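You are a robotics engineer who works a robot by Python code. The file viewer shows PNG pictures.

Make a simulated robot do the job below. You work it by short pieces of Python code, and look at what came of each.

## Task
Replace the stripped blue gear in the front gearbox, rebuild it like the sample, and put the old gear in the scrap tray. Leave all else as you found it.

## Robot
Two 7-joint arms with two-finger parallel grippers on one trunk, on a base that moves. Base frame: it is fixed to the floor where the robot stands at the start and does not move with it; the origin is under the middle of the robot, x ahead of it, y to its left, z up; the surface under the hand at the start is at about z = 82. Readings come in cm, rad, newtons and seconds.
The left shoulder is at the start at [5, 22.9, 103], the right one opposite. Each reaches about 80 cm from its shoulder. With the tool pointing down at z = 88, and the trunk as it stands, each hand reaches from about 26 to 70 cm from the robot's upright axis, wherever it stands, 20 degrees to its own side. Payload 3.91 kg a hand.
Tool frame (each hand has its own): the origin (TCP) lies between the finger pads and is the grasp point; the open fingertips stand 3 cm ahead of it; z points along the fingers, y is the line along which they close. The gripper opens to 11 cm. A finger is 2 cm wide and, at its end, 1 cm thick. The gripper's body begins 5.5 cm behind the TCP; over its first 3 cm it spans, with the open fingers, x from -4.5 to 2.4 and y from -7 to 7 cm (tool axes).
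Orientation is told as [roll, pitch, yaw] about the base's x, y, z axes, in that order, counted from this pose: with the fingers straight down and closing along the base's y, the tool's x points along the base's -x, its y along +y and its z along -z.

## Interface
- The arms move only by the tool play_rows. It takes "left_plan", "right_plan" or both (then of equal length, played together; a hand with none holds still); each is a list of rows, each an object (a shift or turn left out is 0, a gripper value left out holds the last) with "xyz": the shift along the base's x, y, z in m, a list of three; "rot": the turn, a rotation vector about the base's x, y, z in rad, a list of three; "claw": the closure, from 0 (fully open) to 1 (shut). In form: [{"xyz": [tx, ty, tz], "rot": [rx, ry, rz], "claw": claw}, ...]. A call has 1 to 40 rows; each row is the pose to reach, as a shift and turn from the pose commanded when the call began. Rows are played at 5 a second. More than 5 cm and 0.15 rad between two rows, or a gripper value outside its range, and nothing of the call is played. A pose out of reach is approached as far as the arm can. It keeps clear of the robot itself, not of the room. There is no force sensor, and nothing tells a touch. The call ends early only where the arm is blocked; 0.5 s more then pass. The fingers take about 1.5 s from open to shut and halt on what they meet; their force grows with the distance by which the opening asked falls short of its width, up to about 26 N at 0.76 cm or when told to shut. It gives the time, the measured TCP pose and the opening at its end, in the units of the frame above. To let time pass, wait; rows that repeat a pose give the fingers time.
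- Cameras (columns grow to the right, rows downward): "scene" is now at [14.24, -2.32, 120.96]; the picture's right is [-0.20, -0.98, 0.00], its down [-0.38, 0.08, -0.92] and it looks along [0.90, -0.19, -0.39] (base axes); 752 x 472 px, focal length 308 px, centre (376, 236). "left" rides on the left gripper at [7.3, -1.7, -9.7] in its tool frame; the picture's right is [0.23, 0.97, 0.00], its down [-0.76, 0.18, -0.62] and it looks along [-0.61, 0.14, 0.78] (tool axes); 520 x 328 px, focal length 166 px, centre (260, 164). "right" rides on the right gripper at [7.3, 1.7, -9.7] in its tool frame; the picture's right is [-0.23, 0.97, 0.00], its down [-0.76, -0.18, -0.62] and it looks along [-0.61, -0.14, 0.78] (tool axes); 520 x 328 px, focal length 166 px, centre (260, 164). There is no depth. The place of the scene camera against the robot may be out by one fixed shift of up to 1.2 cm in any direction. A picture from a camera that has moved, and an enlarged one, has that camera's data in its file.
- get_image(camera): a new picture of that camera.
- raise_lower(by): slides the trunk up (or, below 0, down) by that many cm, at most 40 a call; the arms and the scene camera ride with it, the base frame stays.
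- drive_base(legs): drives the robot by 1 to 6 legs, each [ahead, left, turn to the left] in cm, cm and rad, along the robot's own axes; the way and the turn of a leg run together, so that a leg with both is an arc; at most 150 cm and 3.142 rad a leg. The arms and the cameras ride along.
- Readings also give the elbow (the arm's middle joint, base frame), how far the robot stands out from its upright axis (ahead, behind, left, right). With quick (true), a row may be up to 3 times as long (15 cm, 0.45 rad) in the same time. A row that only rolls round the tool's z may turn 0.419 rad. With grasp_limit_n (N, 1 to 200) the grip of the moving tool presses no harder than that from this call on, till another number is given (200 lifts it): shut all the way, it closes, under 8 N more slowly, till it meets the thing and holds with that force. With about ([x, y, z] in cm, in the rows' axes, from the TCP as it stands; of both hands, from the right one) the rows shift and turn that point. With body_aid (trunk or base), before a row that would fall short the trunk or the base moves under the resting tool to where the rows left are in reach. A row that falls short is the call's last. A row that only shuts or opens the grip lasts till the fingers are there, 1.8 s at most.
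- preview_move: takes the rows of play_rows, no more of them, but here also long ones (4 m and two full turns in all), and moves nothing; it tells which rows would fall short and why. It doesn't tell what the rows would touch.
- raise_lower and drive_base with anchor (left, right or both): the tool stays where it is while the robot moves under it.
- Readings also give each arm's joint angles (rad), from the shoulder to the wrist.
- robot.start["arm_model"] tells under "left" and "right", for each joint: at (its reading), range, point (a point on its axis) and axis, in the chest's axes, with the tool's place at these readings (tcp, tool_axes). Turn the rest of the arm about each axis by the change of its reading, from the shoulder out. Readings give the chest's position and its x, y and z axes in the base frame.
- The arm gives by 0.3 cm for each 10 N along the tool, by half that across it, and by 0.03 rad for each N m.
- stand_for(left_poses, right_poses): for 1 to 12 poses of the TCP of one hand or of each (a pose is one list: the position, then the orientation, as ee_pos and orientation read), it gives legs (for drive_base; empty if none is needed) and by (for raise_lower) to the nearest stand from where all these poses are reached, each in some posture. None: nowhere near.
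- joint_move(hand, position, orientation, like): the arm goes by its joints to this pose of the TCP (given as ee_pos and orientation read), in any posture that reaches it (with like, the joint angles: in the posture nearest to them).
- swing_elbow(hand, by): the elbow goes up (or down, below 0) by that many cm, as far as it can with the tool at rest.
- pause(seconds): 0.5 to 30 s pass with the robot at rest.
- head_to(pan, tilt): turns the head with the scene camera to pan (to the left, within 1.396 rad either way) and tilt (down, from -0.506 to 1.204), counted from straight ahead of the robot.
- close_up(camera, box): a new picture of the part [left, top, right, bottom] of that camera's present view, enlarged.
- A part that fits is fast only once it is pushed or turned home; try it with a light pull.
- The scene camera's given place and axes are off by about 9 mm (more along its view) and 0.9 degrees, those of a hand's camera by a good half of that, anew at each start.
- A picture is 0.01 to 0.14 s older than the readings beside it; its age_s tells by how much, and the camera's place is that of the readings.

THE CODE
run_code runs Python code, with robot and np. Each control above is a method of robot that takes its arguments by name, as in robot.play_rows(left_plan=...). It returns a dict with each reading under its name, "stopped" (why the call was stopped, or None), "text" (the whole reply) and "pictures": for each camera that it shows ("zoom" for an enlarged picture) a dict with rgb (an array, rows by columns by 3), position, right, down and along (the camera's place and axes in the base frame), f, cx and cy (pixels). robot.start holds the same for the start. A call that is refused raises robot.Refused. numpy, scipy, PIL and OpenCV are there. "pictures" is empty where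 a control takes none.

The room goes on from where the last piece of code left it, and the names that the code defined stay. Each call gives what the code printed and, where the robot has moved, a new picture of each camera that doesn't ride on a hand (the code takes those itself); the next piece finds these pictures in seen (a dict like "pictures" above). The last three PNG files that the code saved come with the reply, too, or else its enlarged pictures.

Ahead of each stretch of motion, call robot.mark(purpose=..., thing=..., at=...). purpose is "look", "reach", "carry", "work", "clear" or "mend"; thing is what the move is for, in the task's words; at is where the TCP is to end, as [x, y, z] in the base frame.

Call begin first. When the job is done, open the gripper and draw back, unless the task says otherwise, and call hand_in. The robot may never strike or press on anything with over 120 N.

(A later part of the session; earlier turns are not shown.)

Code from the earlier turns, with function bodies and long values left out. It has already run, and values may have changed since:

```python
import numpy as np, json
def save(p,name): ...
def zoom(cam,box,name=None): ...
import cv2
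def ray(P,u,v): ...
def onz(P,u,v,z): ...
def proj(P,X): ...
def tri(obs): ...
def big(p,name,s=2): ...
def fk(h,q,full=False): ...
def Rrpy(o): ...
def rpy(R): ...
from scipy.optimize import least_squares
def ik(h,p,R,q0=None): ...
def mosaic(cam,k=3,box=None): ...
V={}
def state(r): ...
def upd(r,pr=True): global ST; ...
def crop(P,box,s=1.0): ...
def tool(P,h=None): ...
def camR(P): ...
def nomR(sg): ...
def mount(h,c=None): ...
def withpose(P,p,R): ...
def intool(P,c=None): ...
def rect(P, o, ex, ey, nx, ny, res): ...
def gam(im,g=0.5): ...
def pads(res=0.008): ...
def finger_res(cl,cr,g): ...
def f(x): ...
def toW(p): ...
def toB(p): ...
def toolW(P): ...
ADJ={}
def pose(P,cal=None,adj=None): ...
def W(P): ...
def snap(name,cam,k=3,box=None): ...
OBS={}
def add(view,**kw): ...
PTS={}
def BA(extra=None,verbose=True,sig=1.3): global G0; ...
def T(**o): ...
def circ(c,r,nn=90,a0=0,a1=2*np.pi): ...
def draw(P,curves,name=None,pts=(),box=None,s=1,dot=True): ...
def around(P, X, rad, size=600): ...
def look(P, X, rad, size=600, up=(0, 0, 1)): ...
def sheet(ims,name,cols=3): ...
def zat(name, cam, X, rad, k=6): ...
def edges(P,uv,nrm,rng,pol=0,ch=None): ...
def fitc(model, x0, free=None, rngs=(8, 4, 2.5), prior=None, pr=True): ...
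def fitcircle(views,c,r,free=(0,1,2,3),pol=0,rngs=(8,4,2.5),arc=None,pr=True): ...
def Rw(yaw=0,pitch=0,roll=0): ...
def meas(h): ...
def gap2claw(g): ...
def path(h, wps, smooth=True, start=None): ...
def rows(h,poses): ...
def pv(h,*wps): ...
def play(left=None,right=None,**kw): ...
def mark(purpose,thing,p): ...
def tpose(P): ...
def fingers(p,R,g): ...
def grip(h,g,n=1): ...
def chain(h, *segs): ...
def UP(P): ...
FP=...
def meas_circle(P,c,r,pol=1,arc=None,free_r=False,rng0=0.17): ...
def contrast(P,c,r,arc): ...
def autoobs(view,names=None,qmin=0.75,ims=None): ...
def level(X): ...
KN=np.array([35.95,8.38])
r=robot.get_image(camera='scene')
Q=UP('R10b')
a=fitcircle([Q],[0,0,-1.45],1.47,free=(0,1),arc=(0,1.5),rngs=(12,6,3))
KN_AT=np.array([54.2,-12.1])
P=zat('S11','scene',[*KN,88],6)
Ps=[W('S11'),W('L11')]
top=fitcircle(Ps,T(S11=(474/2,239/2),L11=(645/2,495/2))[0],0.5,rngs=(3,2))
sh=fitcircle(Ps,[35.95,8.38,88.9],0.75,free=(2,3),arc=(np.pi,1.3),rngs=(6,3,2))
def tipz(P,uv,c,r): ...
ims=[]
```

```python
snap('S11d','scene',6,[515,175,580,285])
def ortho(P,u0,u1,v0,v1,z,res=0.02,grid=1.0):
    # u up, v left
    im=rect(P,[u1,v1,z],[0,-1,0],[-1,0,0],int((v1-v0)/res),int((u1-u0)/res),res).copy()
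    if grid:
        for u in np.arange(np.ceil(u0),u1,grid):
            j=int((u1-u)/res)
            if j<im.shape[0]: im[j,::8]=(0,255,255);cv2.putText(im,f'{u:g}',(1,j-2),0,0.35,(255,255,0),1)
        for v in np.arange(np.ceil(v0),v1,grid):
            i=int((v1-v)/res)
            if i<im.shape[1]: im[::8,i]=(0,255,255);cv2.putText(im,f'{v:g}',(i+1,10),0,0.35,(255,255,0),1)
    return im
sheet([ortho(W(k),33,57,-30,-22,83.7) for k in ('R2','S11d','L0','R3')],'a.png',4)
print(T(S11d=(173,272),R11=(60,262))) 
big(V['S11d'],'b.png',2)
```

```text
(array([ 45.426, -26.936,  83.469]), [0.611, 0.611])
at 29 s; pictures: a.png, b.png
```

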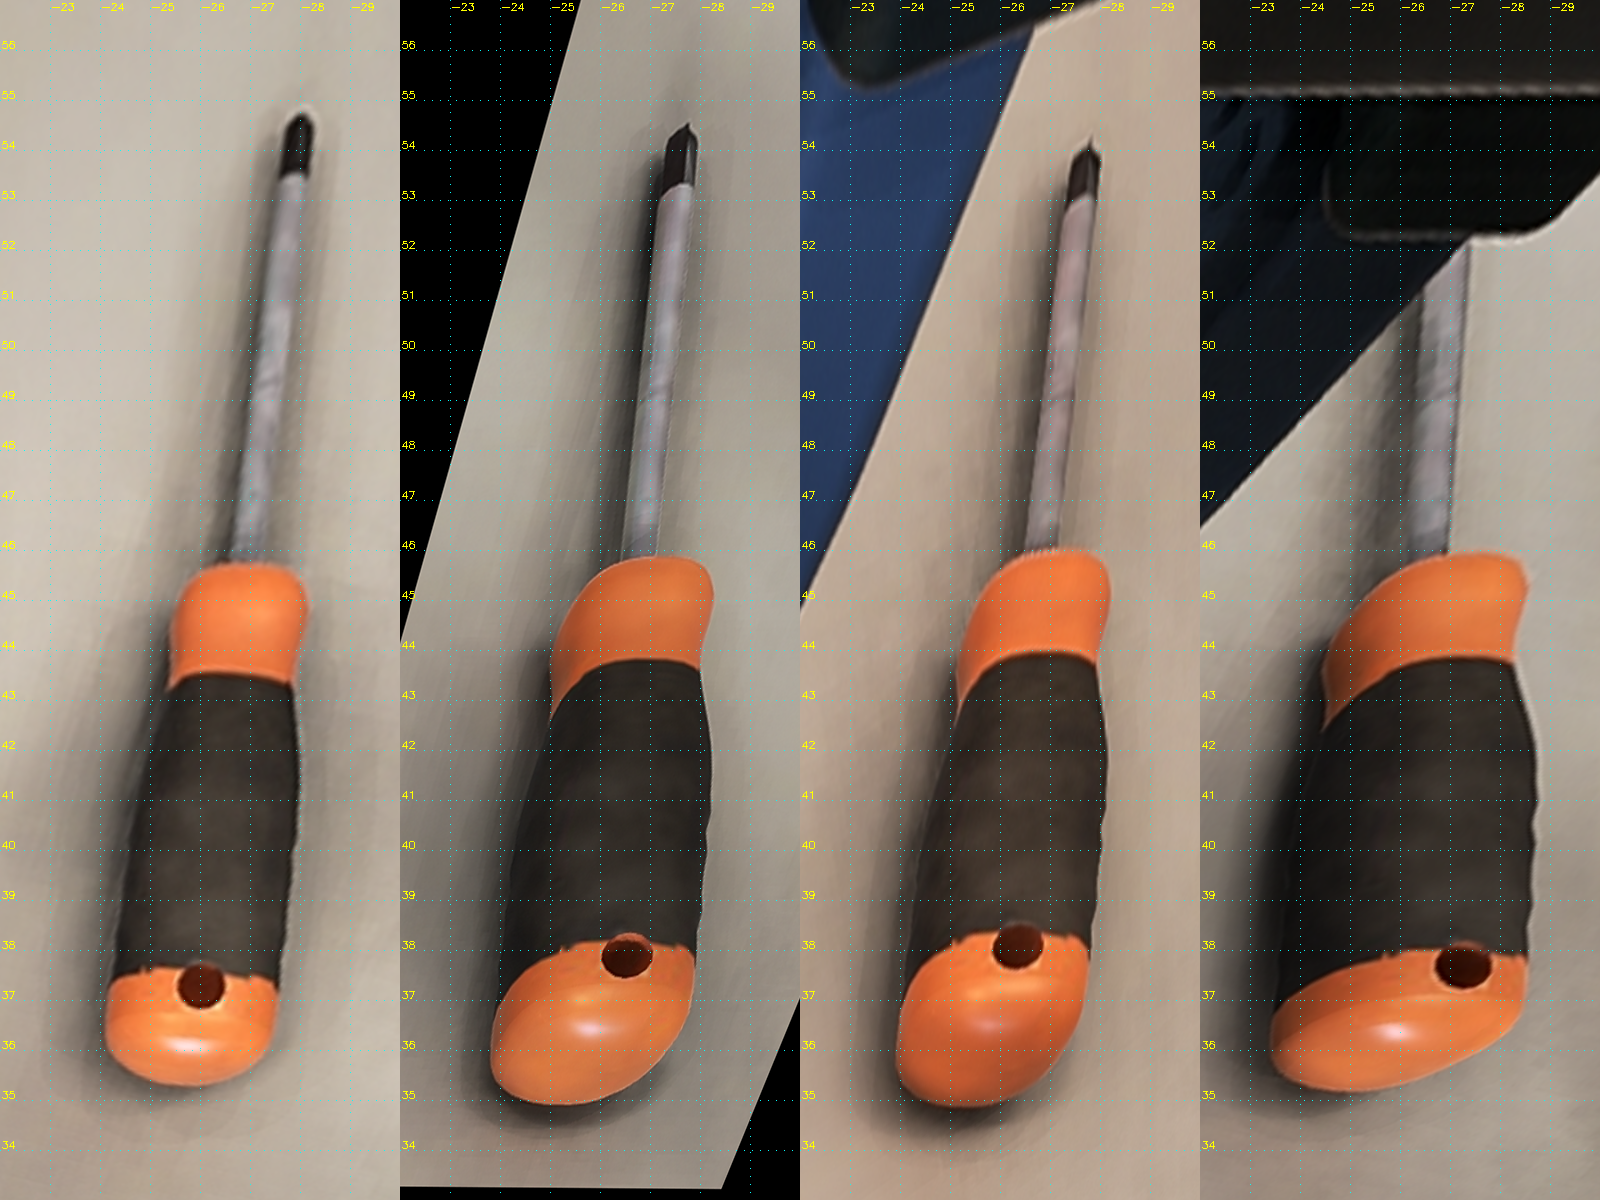

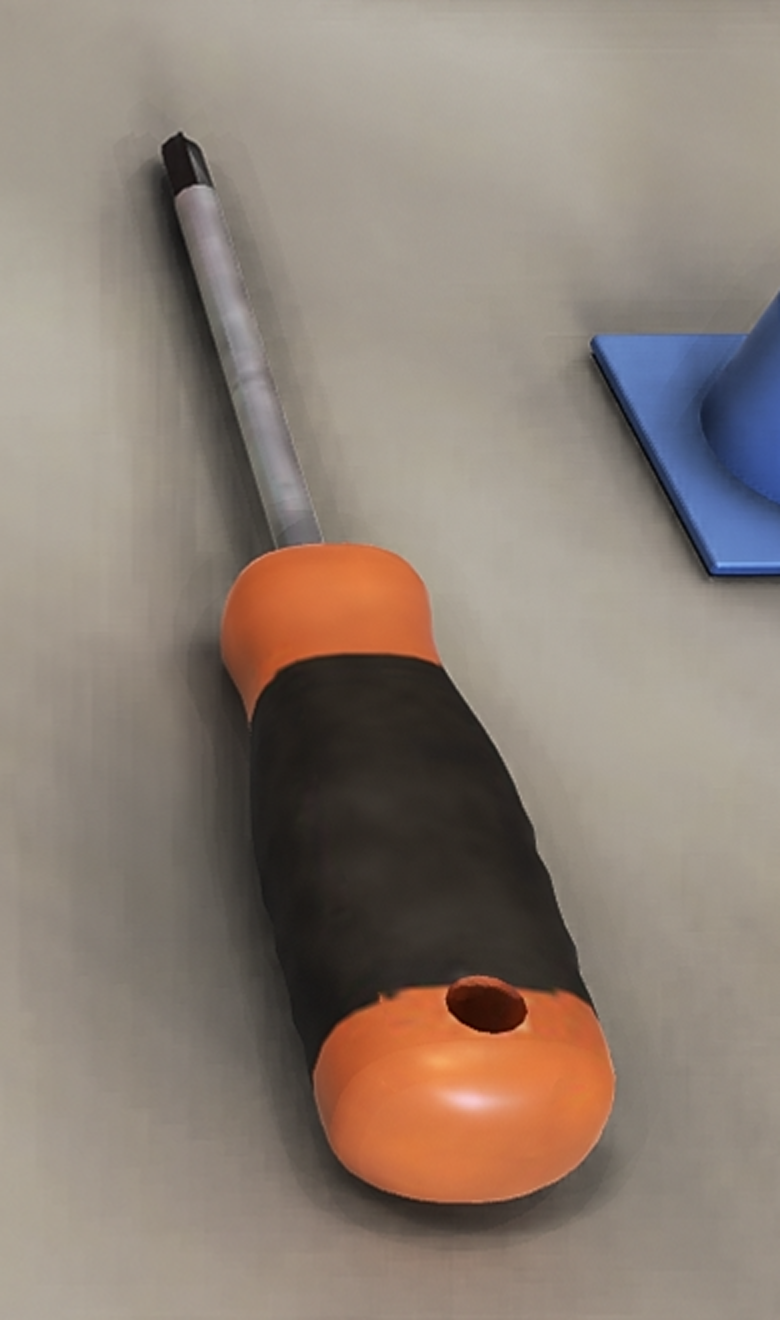

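```python
def sil(P,a,b,r,nn=50,r2=None):
    a=np.array(a,float);b=np.array(b,float);t=np.linspace(0,1,nn)[:,None];c=a+t*(b-a);nv=np.cross(b-a,a-P['position']);nv/=np.linalg.norm(nv)
    rr=r if r2 is None else r+(r2-r)*t
    return [c+rr*nv,c-rr*nv]
Ps=[W(k) for k in ('R7','R11','R2z','S11d','L0')]
def m(x): return [(P,c,0) for P in Ps for c in sil(P,[47,x[0],x[1]],[54,x[2],x[3]],x[4])]
x=fitc(m,[-27.2,83.05,-28.2,82.57,0.32],rngs=(5,3,2))
DA=np.array([7,x[2]-x[0],x[3]-x[1]]);DA/=np.linalg.norm(DA);D0=np.array([47,x[0],x[1]])
def dpt(u): return D0+DA*(u-47)/DA[0]
print(DA,dpt(55.7),dpt(45.6),dpt(43),dpt(35.3),np.arctan2(DA[1],DA[0]),np.arcsin(DA[2]))
ims=[draw(look(W(k),dpt(45.5),11,900),sil(W(k),dpt(45.6),dpt(55.7),x[4])+sil(W(k),dpt(35.3),dpt(42),1.6)) for k in ('R2','S11d','L0','R8')]
sheet(ims,'a.png',2)
```

```text
[-27.255  83.05  -28.247  82.637   0.306] n 446 med 0.26
[ 0.988 -0.14  -0.058] [ 55.7   -28.487  82.536] [ 45.6   -27.056  83.132] [ 43.    -26.688  83.286] [ 35.3   -25.596  83.74 ] -0.14078275206849045 -0.058354990086376166
at 29 s; pictures: a.png
```

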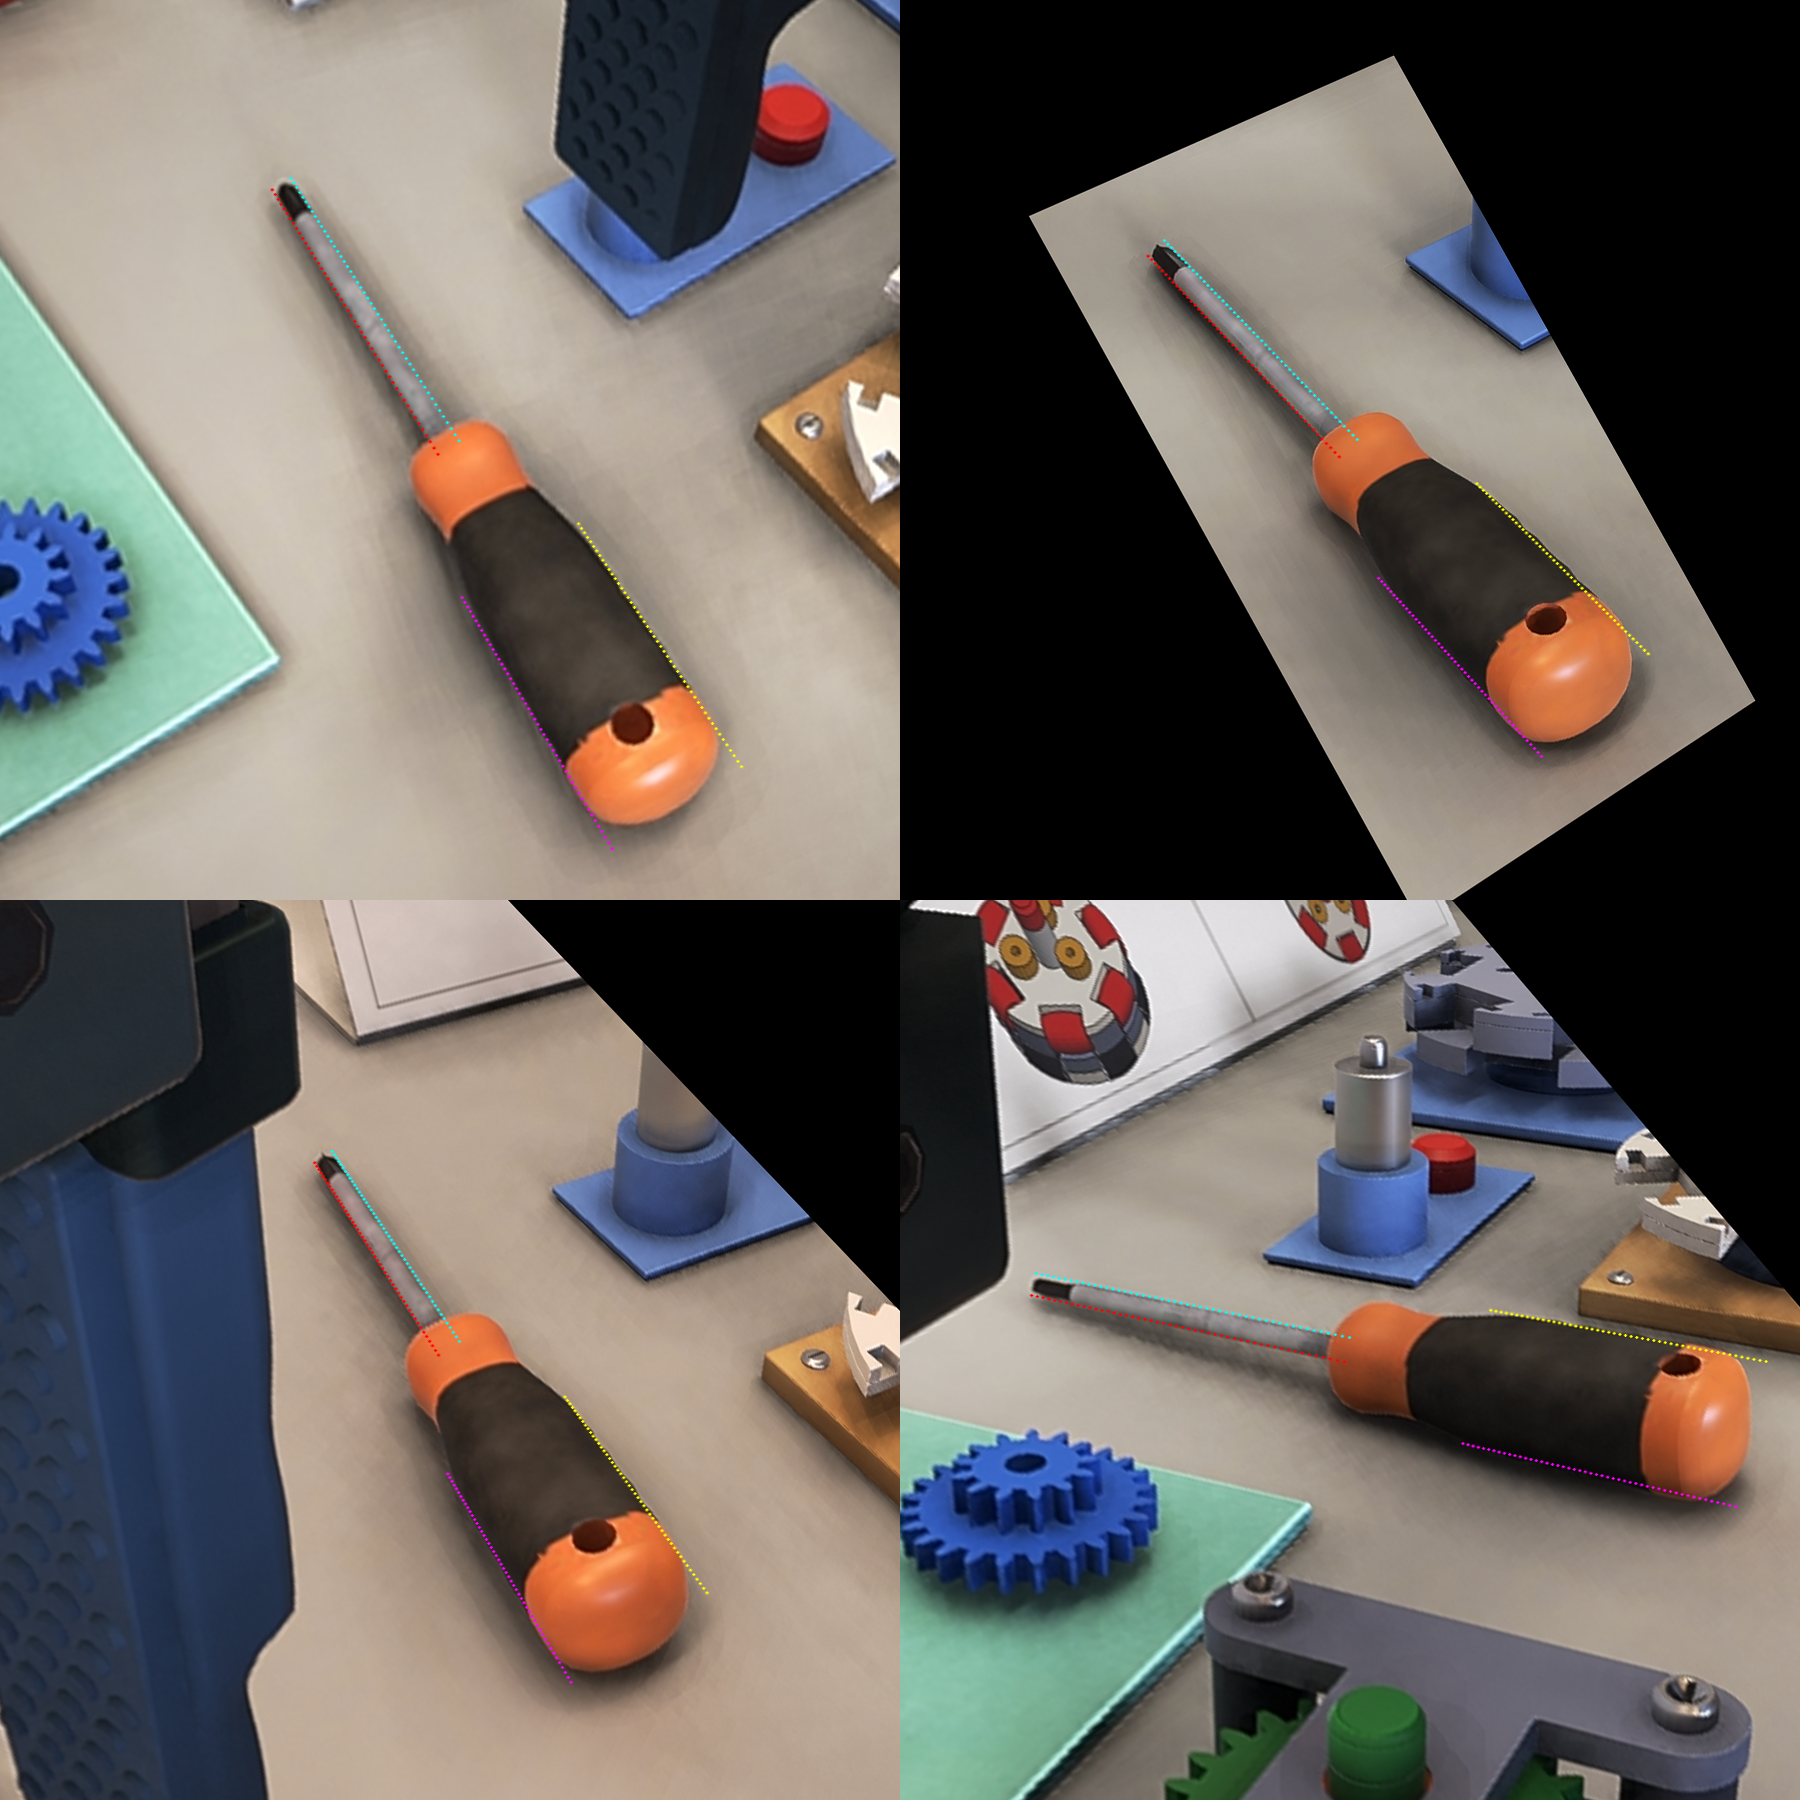

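```python
RD=Rw(-0.141,0.058);GD=dpt(41.3)-2.05*RD[:,2]
mark('clear','black knob of the front gearbox',[*KN_AT,90])
play(right=chain('right',3.9))
mark('reach','screwdriver',GD)
pr_=chain('right',[dict(p=[*KN_AT,89.0],v=1.8),dict(p=[52,-15,92],v=3),dict(p=GD-6.5*RD[:,2],R=RD,gap=5.0,v=3),dict(p=GD-4.2*RD[:,2],v=1.5)])
pl_=chain('left',[dict(p=[36.1,9.5,98.5],gap=0.1,v=3),dict(p=[36.0,8.38,96.3],v=1.6),dict(p=[36.0,8.38,95.0],v=1.0)])
play(left=pl_,right=pr_)
snap('R12','right',3);snap('L12','left',3);print(autoobs('R12'),autoobs('L12'))
p,R=tpose('L12');P=zat('S12','scene',[*KN,90],5)
draw(P,fingers(p,R,0.1),'c.png',s=1.5)
p,R=tpose('R12');draw(W('R12'),fingers(p,R,5.1)+sil(W('R12'),dpt(35.3),dpt(42),1.55),'a.png');save(V['L12'],'b.png')
```

```text
t29.1 right n1 at [ 54.12 -12.21  85.71] rpy [-0.004 -0.004 -0.005] err [-0.08 -0.11 -0.01] [-0.004 -0.004 -0.005] gap 3.93 q [1.435, 0.438, -1.522, 1.33, -1.695, 1.532, -2.244] H 109.92
t32.0 left n13 at [35.81  8.19 95.09] rpy [ 0.004  0.002 -0.003] err [-0.19 -0.19  0.09] [ 0.004  0.002 -0.003] gap 0.0 q [1.909, 0.553, -1.789, 2.073, -1.333, 1.407, -1.674] H 109.9
t32.0 right n13 at [ 41.81 -26.59  89.57] rpy [-0.001  0.059 -0.141] err [ 0.15 -0.1  -0.06] [-0.001  0.001  0.   ] gap 4.96 q [1.44, 1.042, -1.45, 1.927, -1.581, 1.632, -2.117] H 109.9
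['h1:[ 0.05 -0.04] r0.265 q1.0', 'H4:[ 0.05 -0.05] r0.427 q1.0', 'H5:[ 0.04 -0.04] r0.428 q1.0', 'q4:[ 0.06 -0.05] r0.790 q1.0', 'ngh:[ 0.05 -0.02] r0.405 q1.0'] ['or:[-0.08 -0.08] r0.474 q0.9', 'oy:[-0.08 -0.07] r0.475 q1.0', 'ob:[-0.07 -0.06] r0.475 q1.0', 'q2:[-0.05 -0.07] r0.790 q1.0', 'q3:[-0.05 -0.08] r0.790 q1.0', 'q4:[-0.07 -0.08] r0.790 q1.0', 'ngh:[-0.08 -0.09] r0.398 q1.0']
at 32 s; pictures: scene, c.png, a.png, b.png
```

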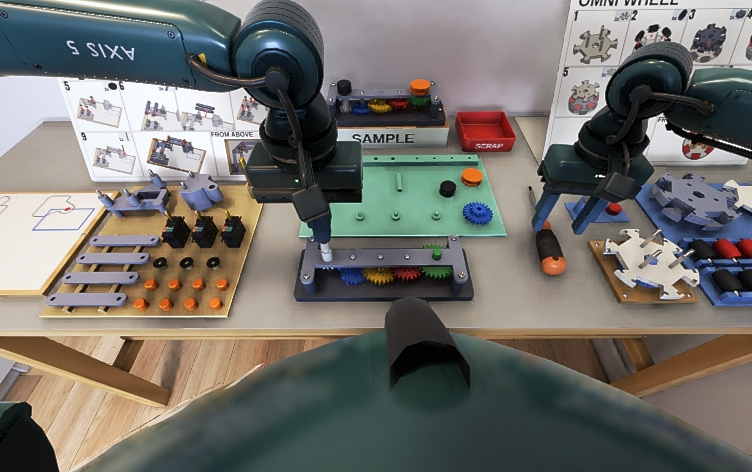

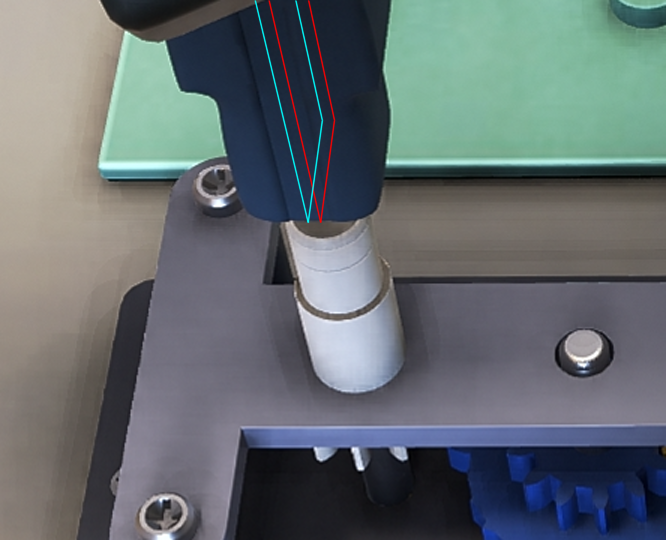

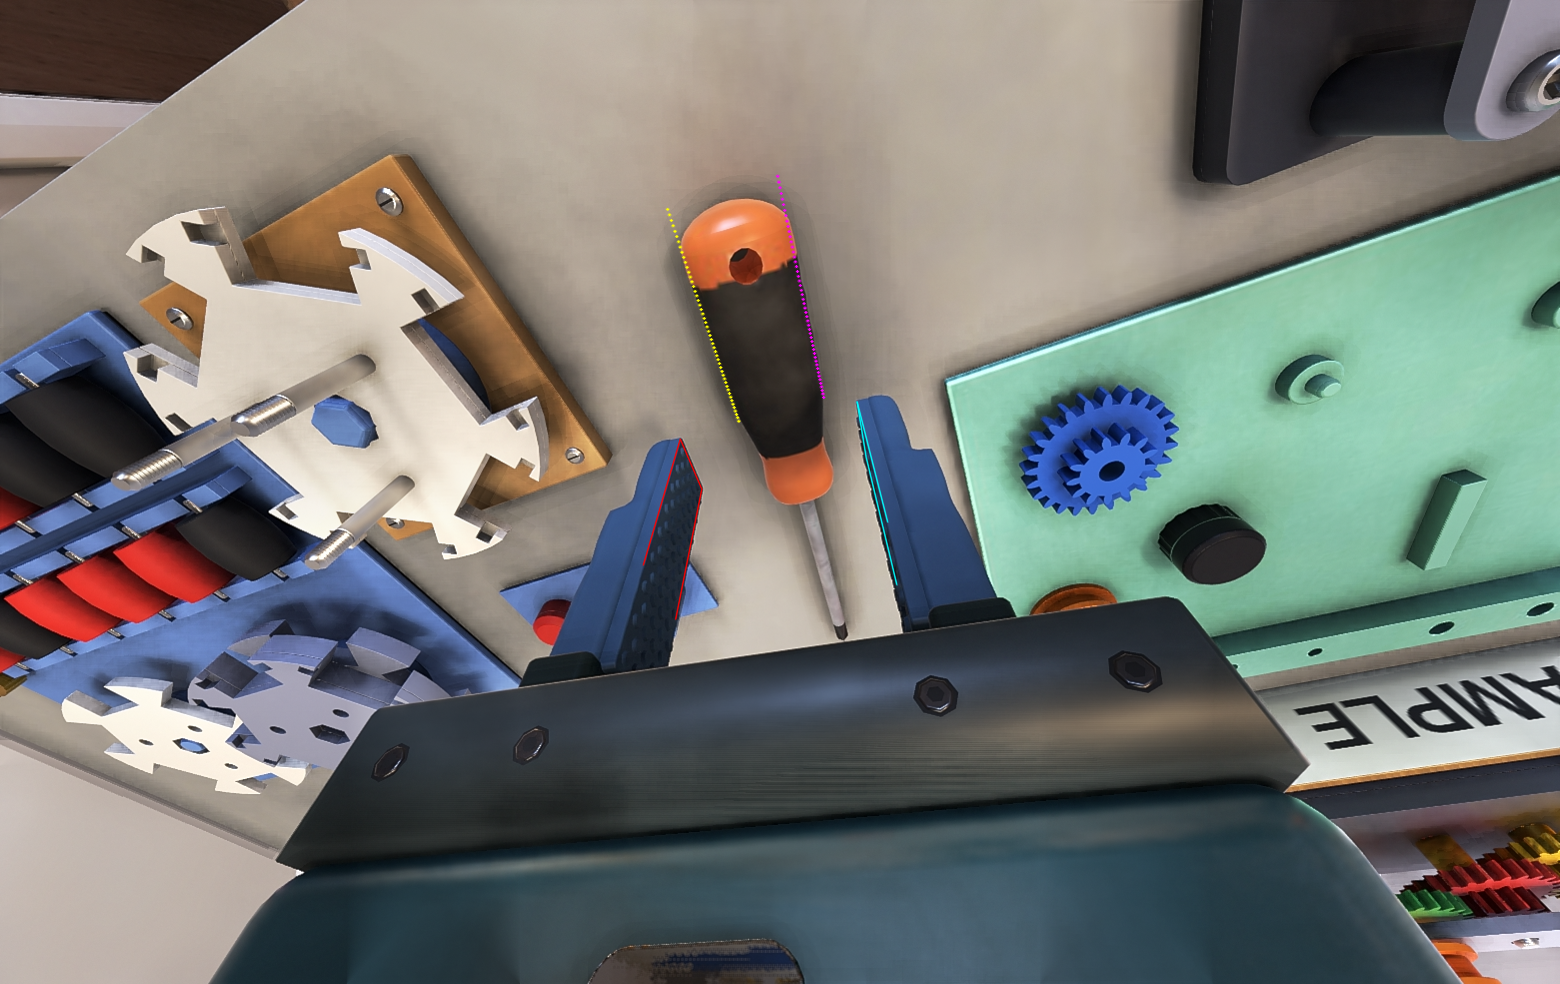

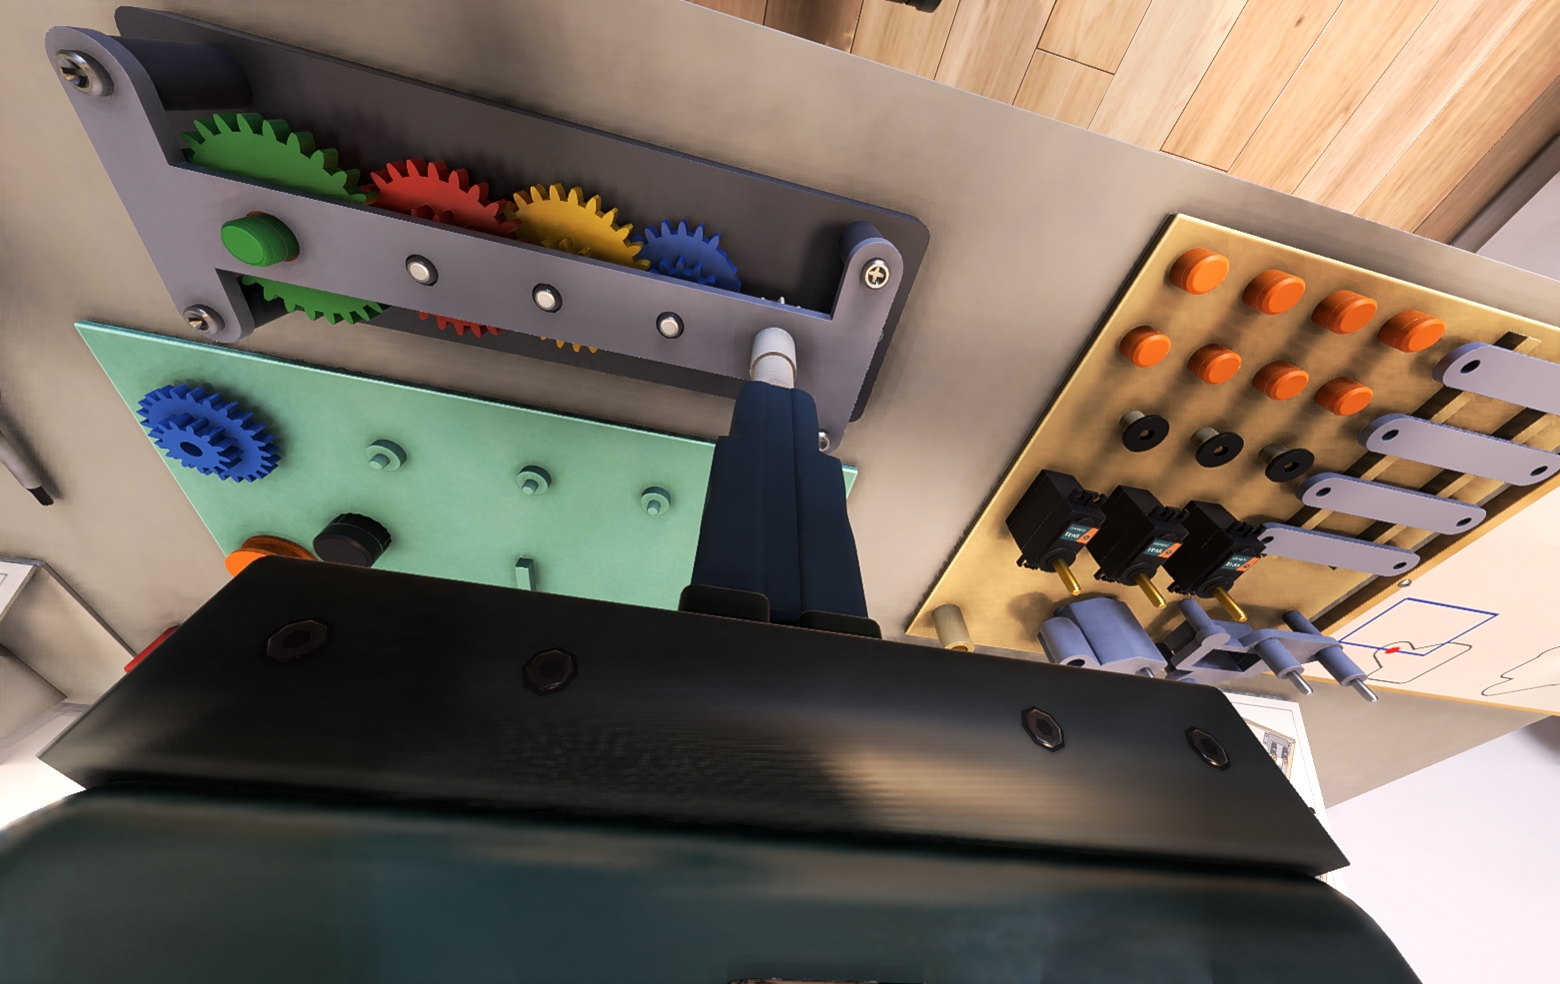

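```python
mark('mend','grey pinion of the front gearbox',[*KN,91.4])
play(left=chain('left',[dict(p=[36.05,8.45,94.0],v=0.6),dict(p=[36.05,8.45,92.8],v=0.3)]))
P=zat('S13','scene',[*KN,87],5);snap('L13','left',6,[200,60,320,150])
big(P,'a.png');big(V['L13'],'b.png',1.5)
```

```text
t33.7 left n8 at [35.91  8.32 93.84] rpy [ 0.002 -0.004 -0.002] err [-0.14 -0.13  1.04] [ 0.002 -0.004 -0.002] gap 0.0 q [1.883, 0.553, -1.803, 2.077, -1.368, 1.389, -1.669] H 109.79
at 34 s; pictures: scene, a.png, b.png
```

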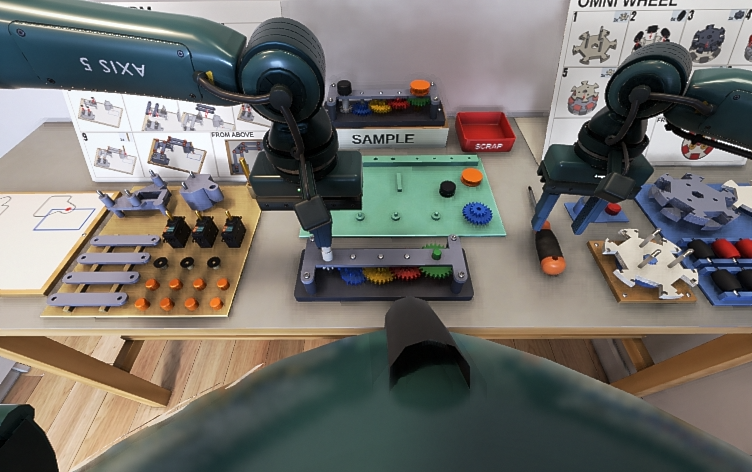

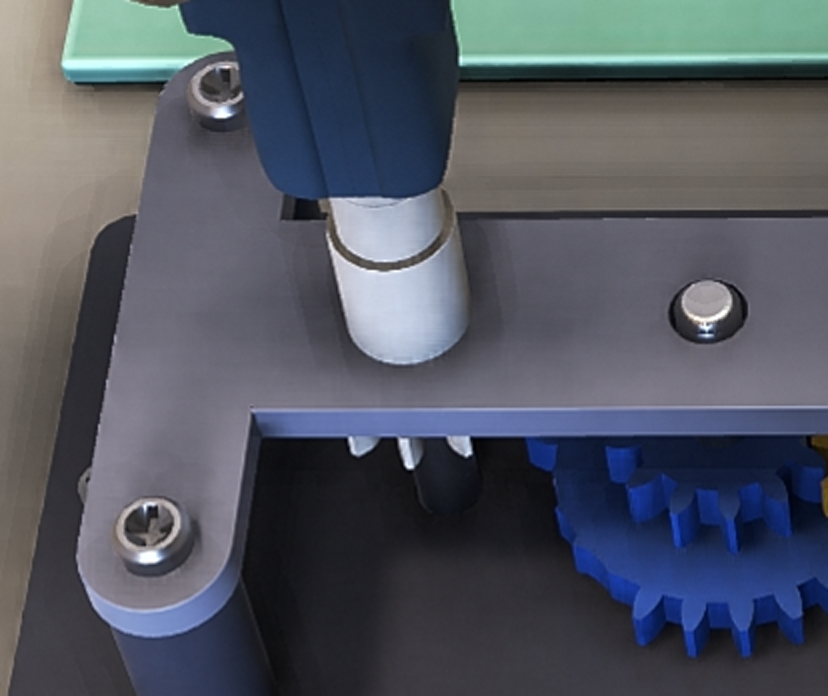

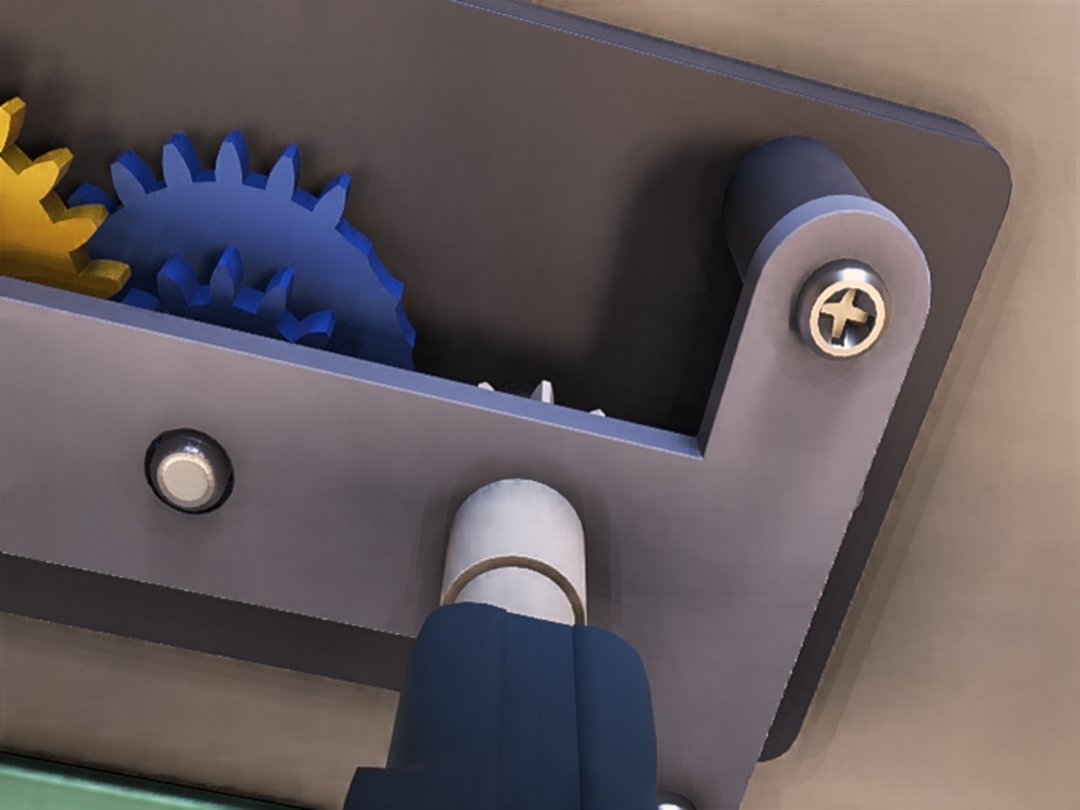

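```python
for k in ('S11','S12','S13'):
    x=fitcircle([k],[35.97,8.38,89.3],0.75,free=(2,),arc=(np.pi,1.0),rngs=(6,3,2),pol=1)
    x=fitcircle([k],[35.95,8.38,87.245],0.75,free=(0,1,3),arc=(np.pi,1.5),rngs=(5,3,2),pol=-1)
print('green hole');g=fitcircle(['S6','L12','R6'],[35.93,-7.22,87.245],0.72,free=(0,1,3),arc=(np.pi,1.9),rngs=(4,2))
snap('L13g','left',6,[40,40,130,110])
ims=[look(W(k),[35.95,8.38,87.6],2.3) for k in ('S12','S13','L13')]+[draw(look(W(k),[35.93,-7.22,87.6],1.5),[circ(g[:3],g[3],40)]) for k in ('S6','L13g','R6')]
sheet(ims,'a.png')
```

```text
[35.97   8.38  89.254  0.75 ] n 60 med 0.04
[35.96   8.385 87.245  0.735] n 60 med 0.11
[35.97  8.38 89.23  0.75] n 60 med 0.0
[35.955  8.386 87.245  0.738] n 60 med 0.13
[35.97   8.38  89.138  0.75 ] n 59 med 0.72
[35.932  8.38  87.245  0.726] n 60 med 0.15
green hole
[35.889 -7.203 87.245  0.67 ] n 107 med 0.65
at 34 s; pictures: a.png
```

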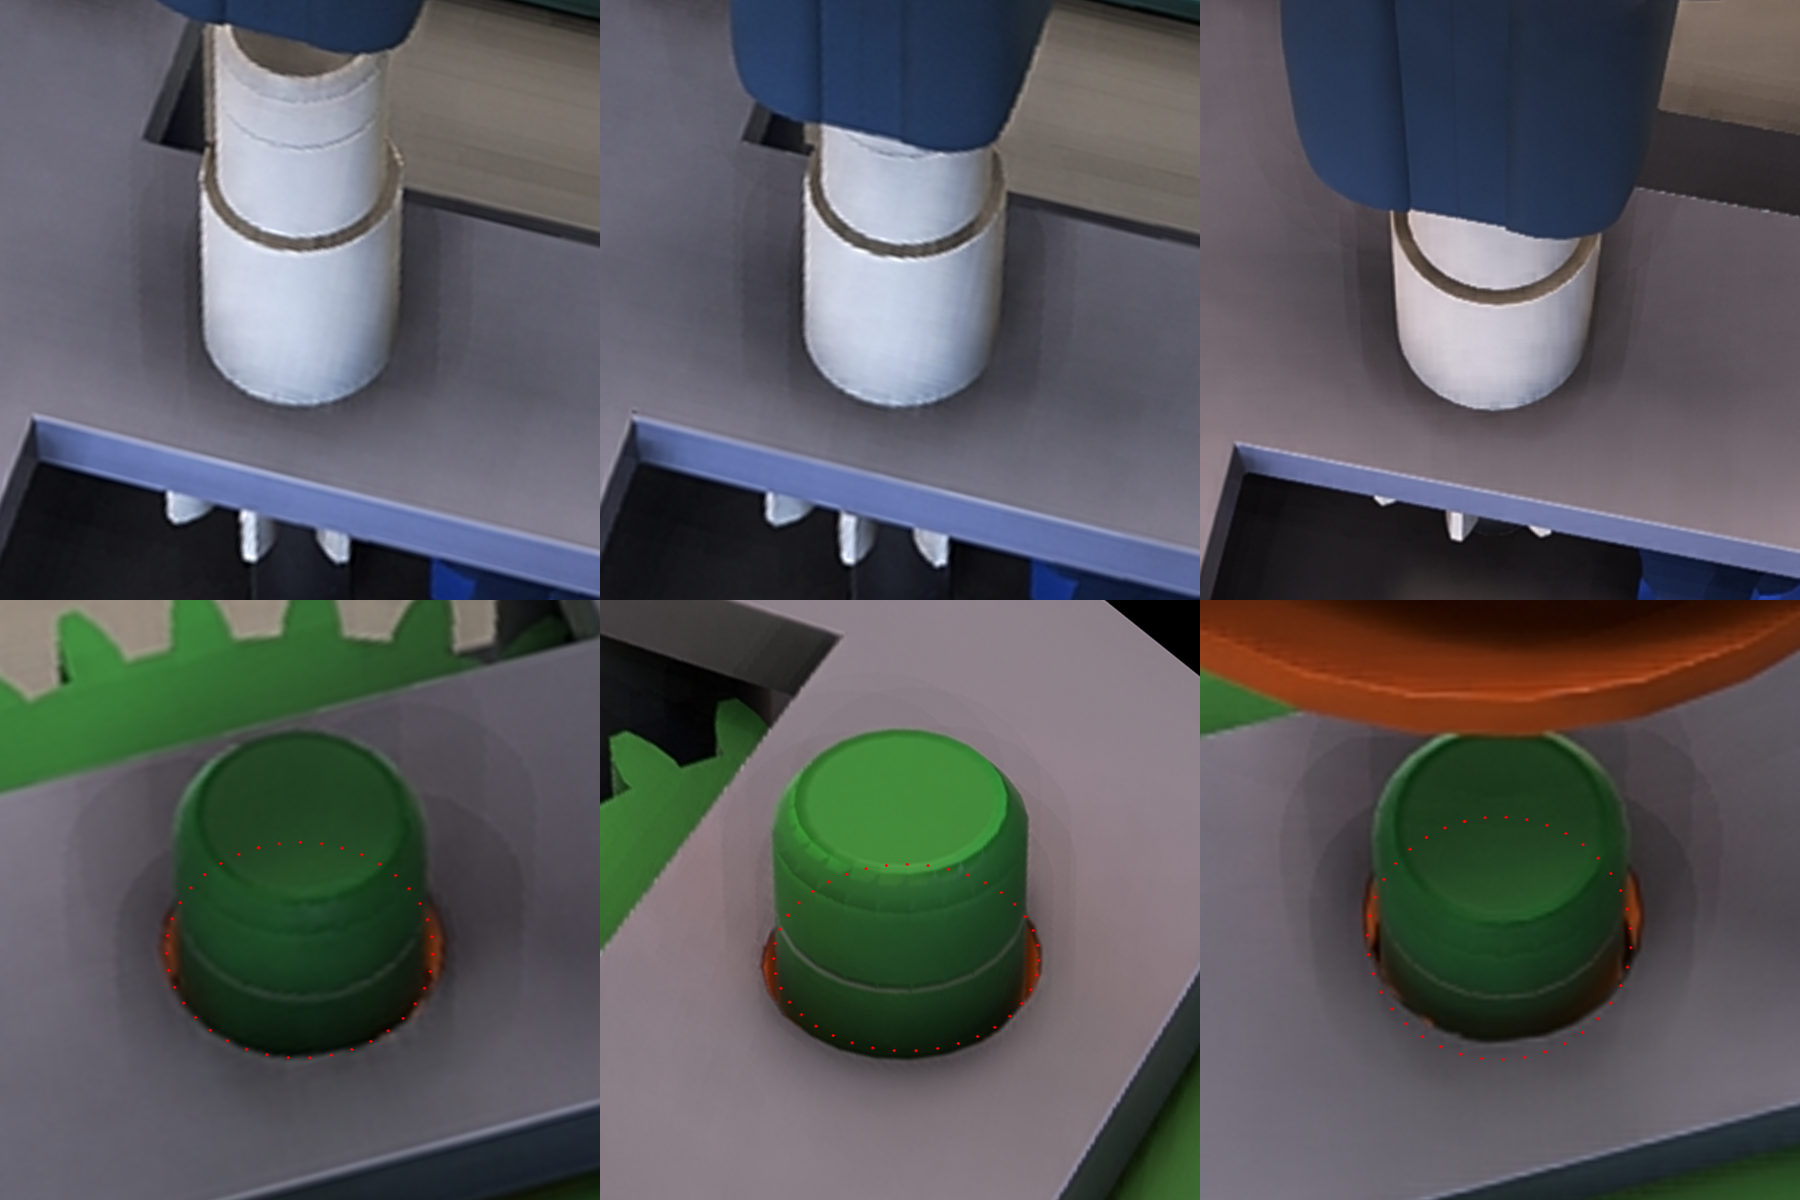

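```python
play(left=chain('left',[dict(p=[36.09,8.49,92.15],v=0.2)]))
P=zat('S14','scene',[*KN,87],5);big(P,'a.png')
```

```text
t35.4 left n6 at [36.    8.45 93.37] rpy [ 0.002 -0.004 -0.002] err [-0.09 -0.04  1.22] [ 0.002 -0.004 -0.002] gap 0.0 q [1.887, 0.548, -1.833, 2.079, -1.379, 1.363, -1.669] H 110.16
at 35 s; pictures: scene, a.png
```

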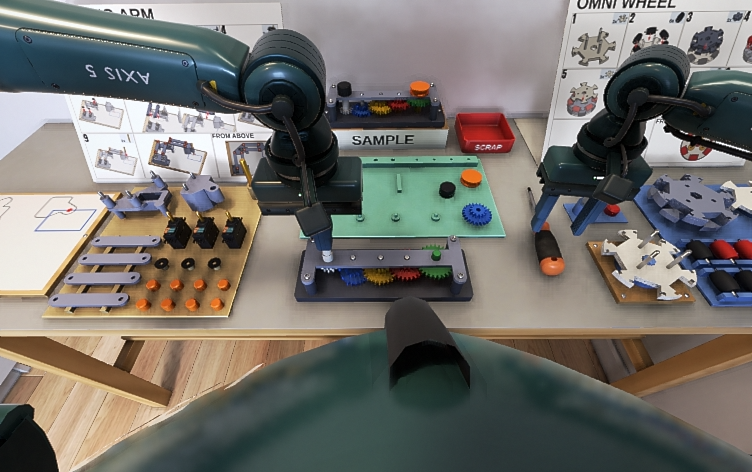

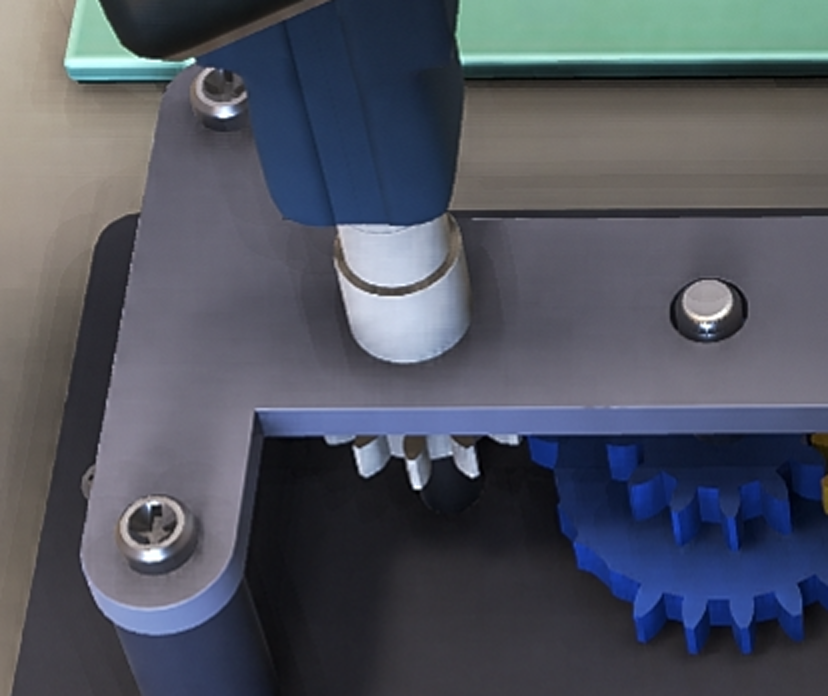

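```python
play(left=chain('left',[dict(p=[36.08,8.46,90.5],v=0.22)]))
P=zat('S15','scene',[*KN,87],5);big(P,'a.png');snap('L15','left',6,[200,60,320,150]);big(V['L15'],'b.png',1.5)
```

```text
t37.9 left n10 at [35.87  8.43 91.86] rpy [ 0.004 -0.002 -0.002] err [-0.21 -0.03  1.36] [ 0.004 -0.002 -0.002] gap 0.0 q [1.855, 0.541, -1.854, 2.079, -1.417, 1.342, -1.658] H 110.15
at 38 s; pictures: scene, a.png, b.png
```

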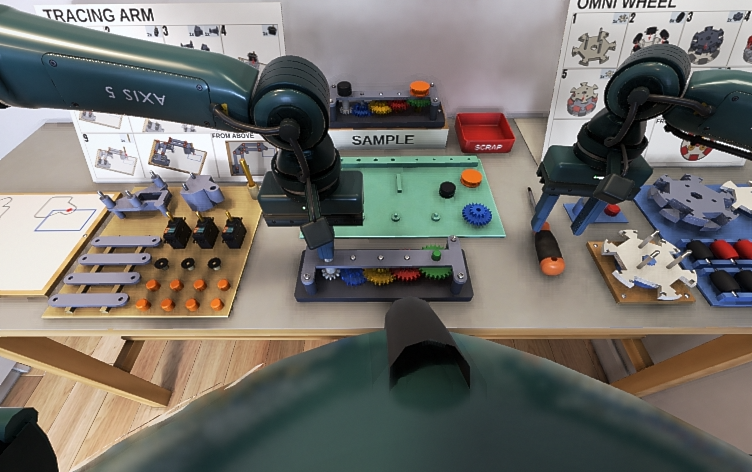

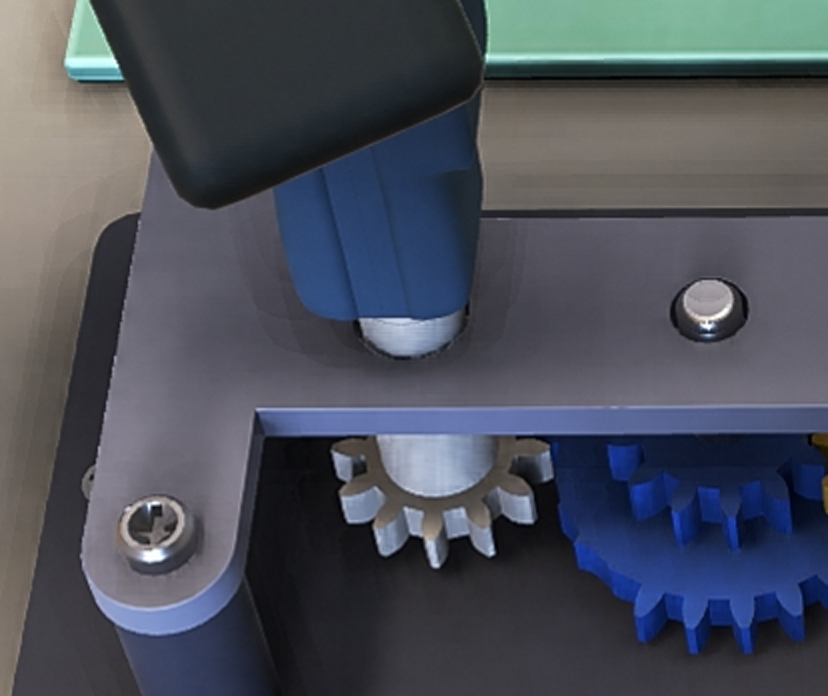

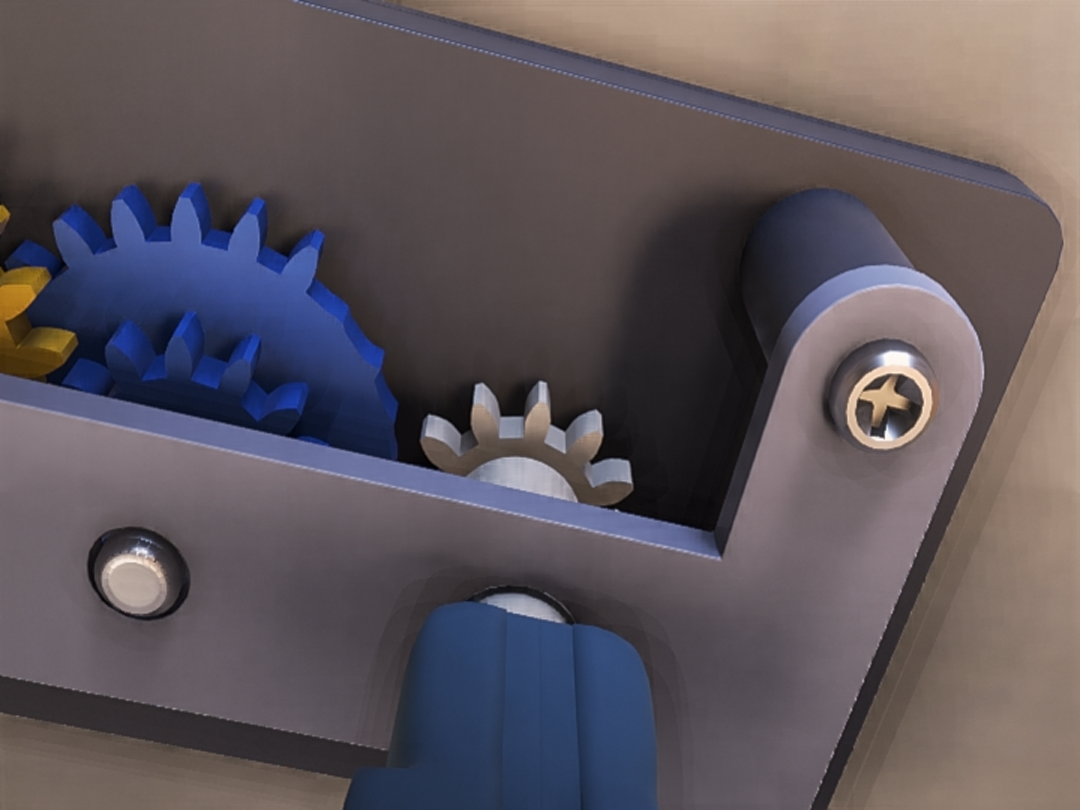

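```python
play(left=chain('left',[dict(p=[36.1,8.45,89.95],v=0.2)]))
P=zat('S16','scene',[*KN,87],5);snap('L16','left',6,[200,60,320,150]);autoobs('S16');autoobs('L16')
def reg(view,names=None,pr=True):
    # pose of one view from its fitted circles, with the readings as a prior
    P=V[view];pose(P);key=P['key'];obs=[(FP[k],uv,V[v]) for k in FP for v,uv in OBS.get('c'+k,{}).items() if V[v]['key']==key]
    if not obs: return
    def f(a): return np.r_[np.concatenate([(proj(withpose(Q,*pose(Q,adj=a)),X)-uv)/(0.4*Q['f']/(500 if Q['cam']!='scene' else 1500)) for X,uv,Q in obs]),a[:3]/0.05,a[3:]/0.0009]
    s=least_squares(f,np.zeros(6),loss='soft_l1');ADJ[key]=s.x
    if pr: print('reg',view,len(obs),s.x.round(4),np.abs(s.fun[:-6]).max().round(1))
for k in FP:
    if 'c'+k in PTS: FP[k]=PTS['c'+k].copy()
reg('S16');reg('L16')
sheet([draw(look(W(k),[*KN,84.5],2.5),[circ([*KN,z],1.4) for z in (83.55,84.15)]) for k in ('S2z','S16','L16')],'a.png')
```

```text
t39.5 left n5 at [36.01  8.44 91.4 ] rpy [ 0.002 -0.004 -0.002] err [-0.09 -0.01  1.45] [ 0.002 -0.004 -0.002] gap 0.0 q [1.847, 0.543, -1.859, 2.079, -1.431, 1.335, -1.658] H 110.18
reg S16 1 [ 0.008 -0.004  0.005 -0.    -0.    -0.   ] 0.0
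reg L16 1 [-0.017 -0.068 -0.002 -0.     0.    -0.   ] 0.2
at 40 s; pictures: scene, a.png
```

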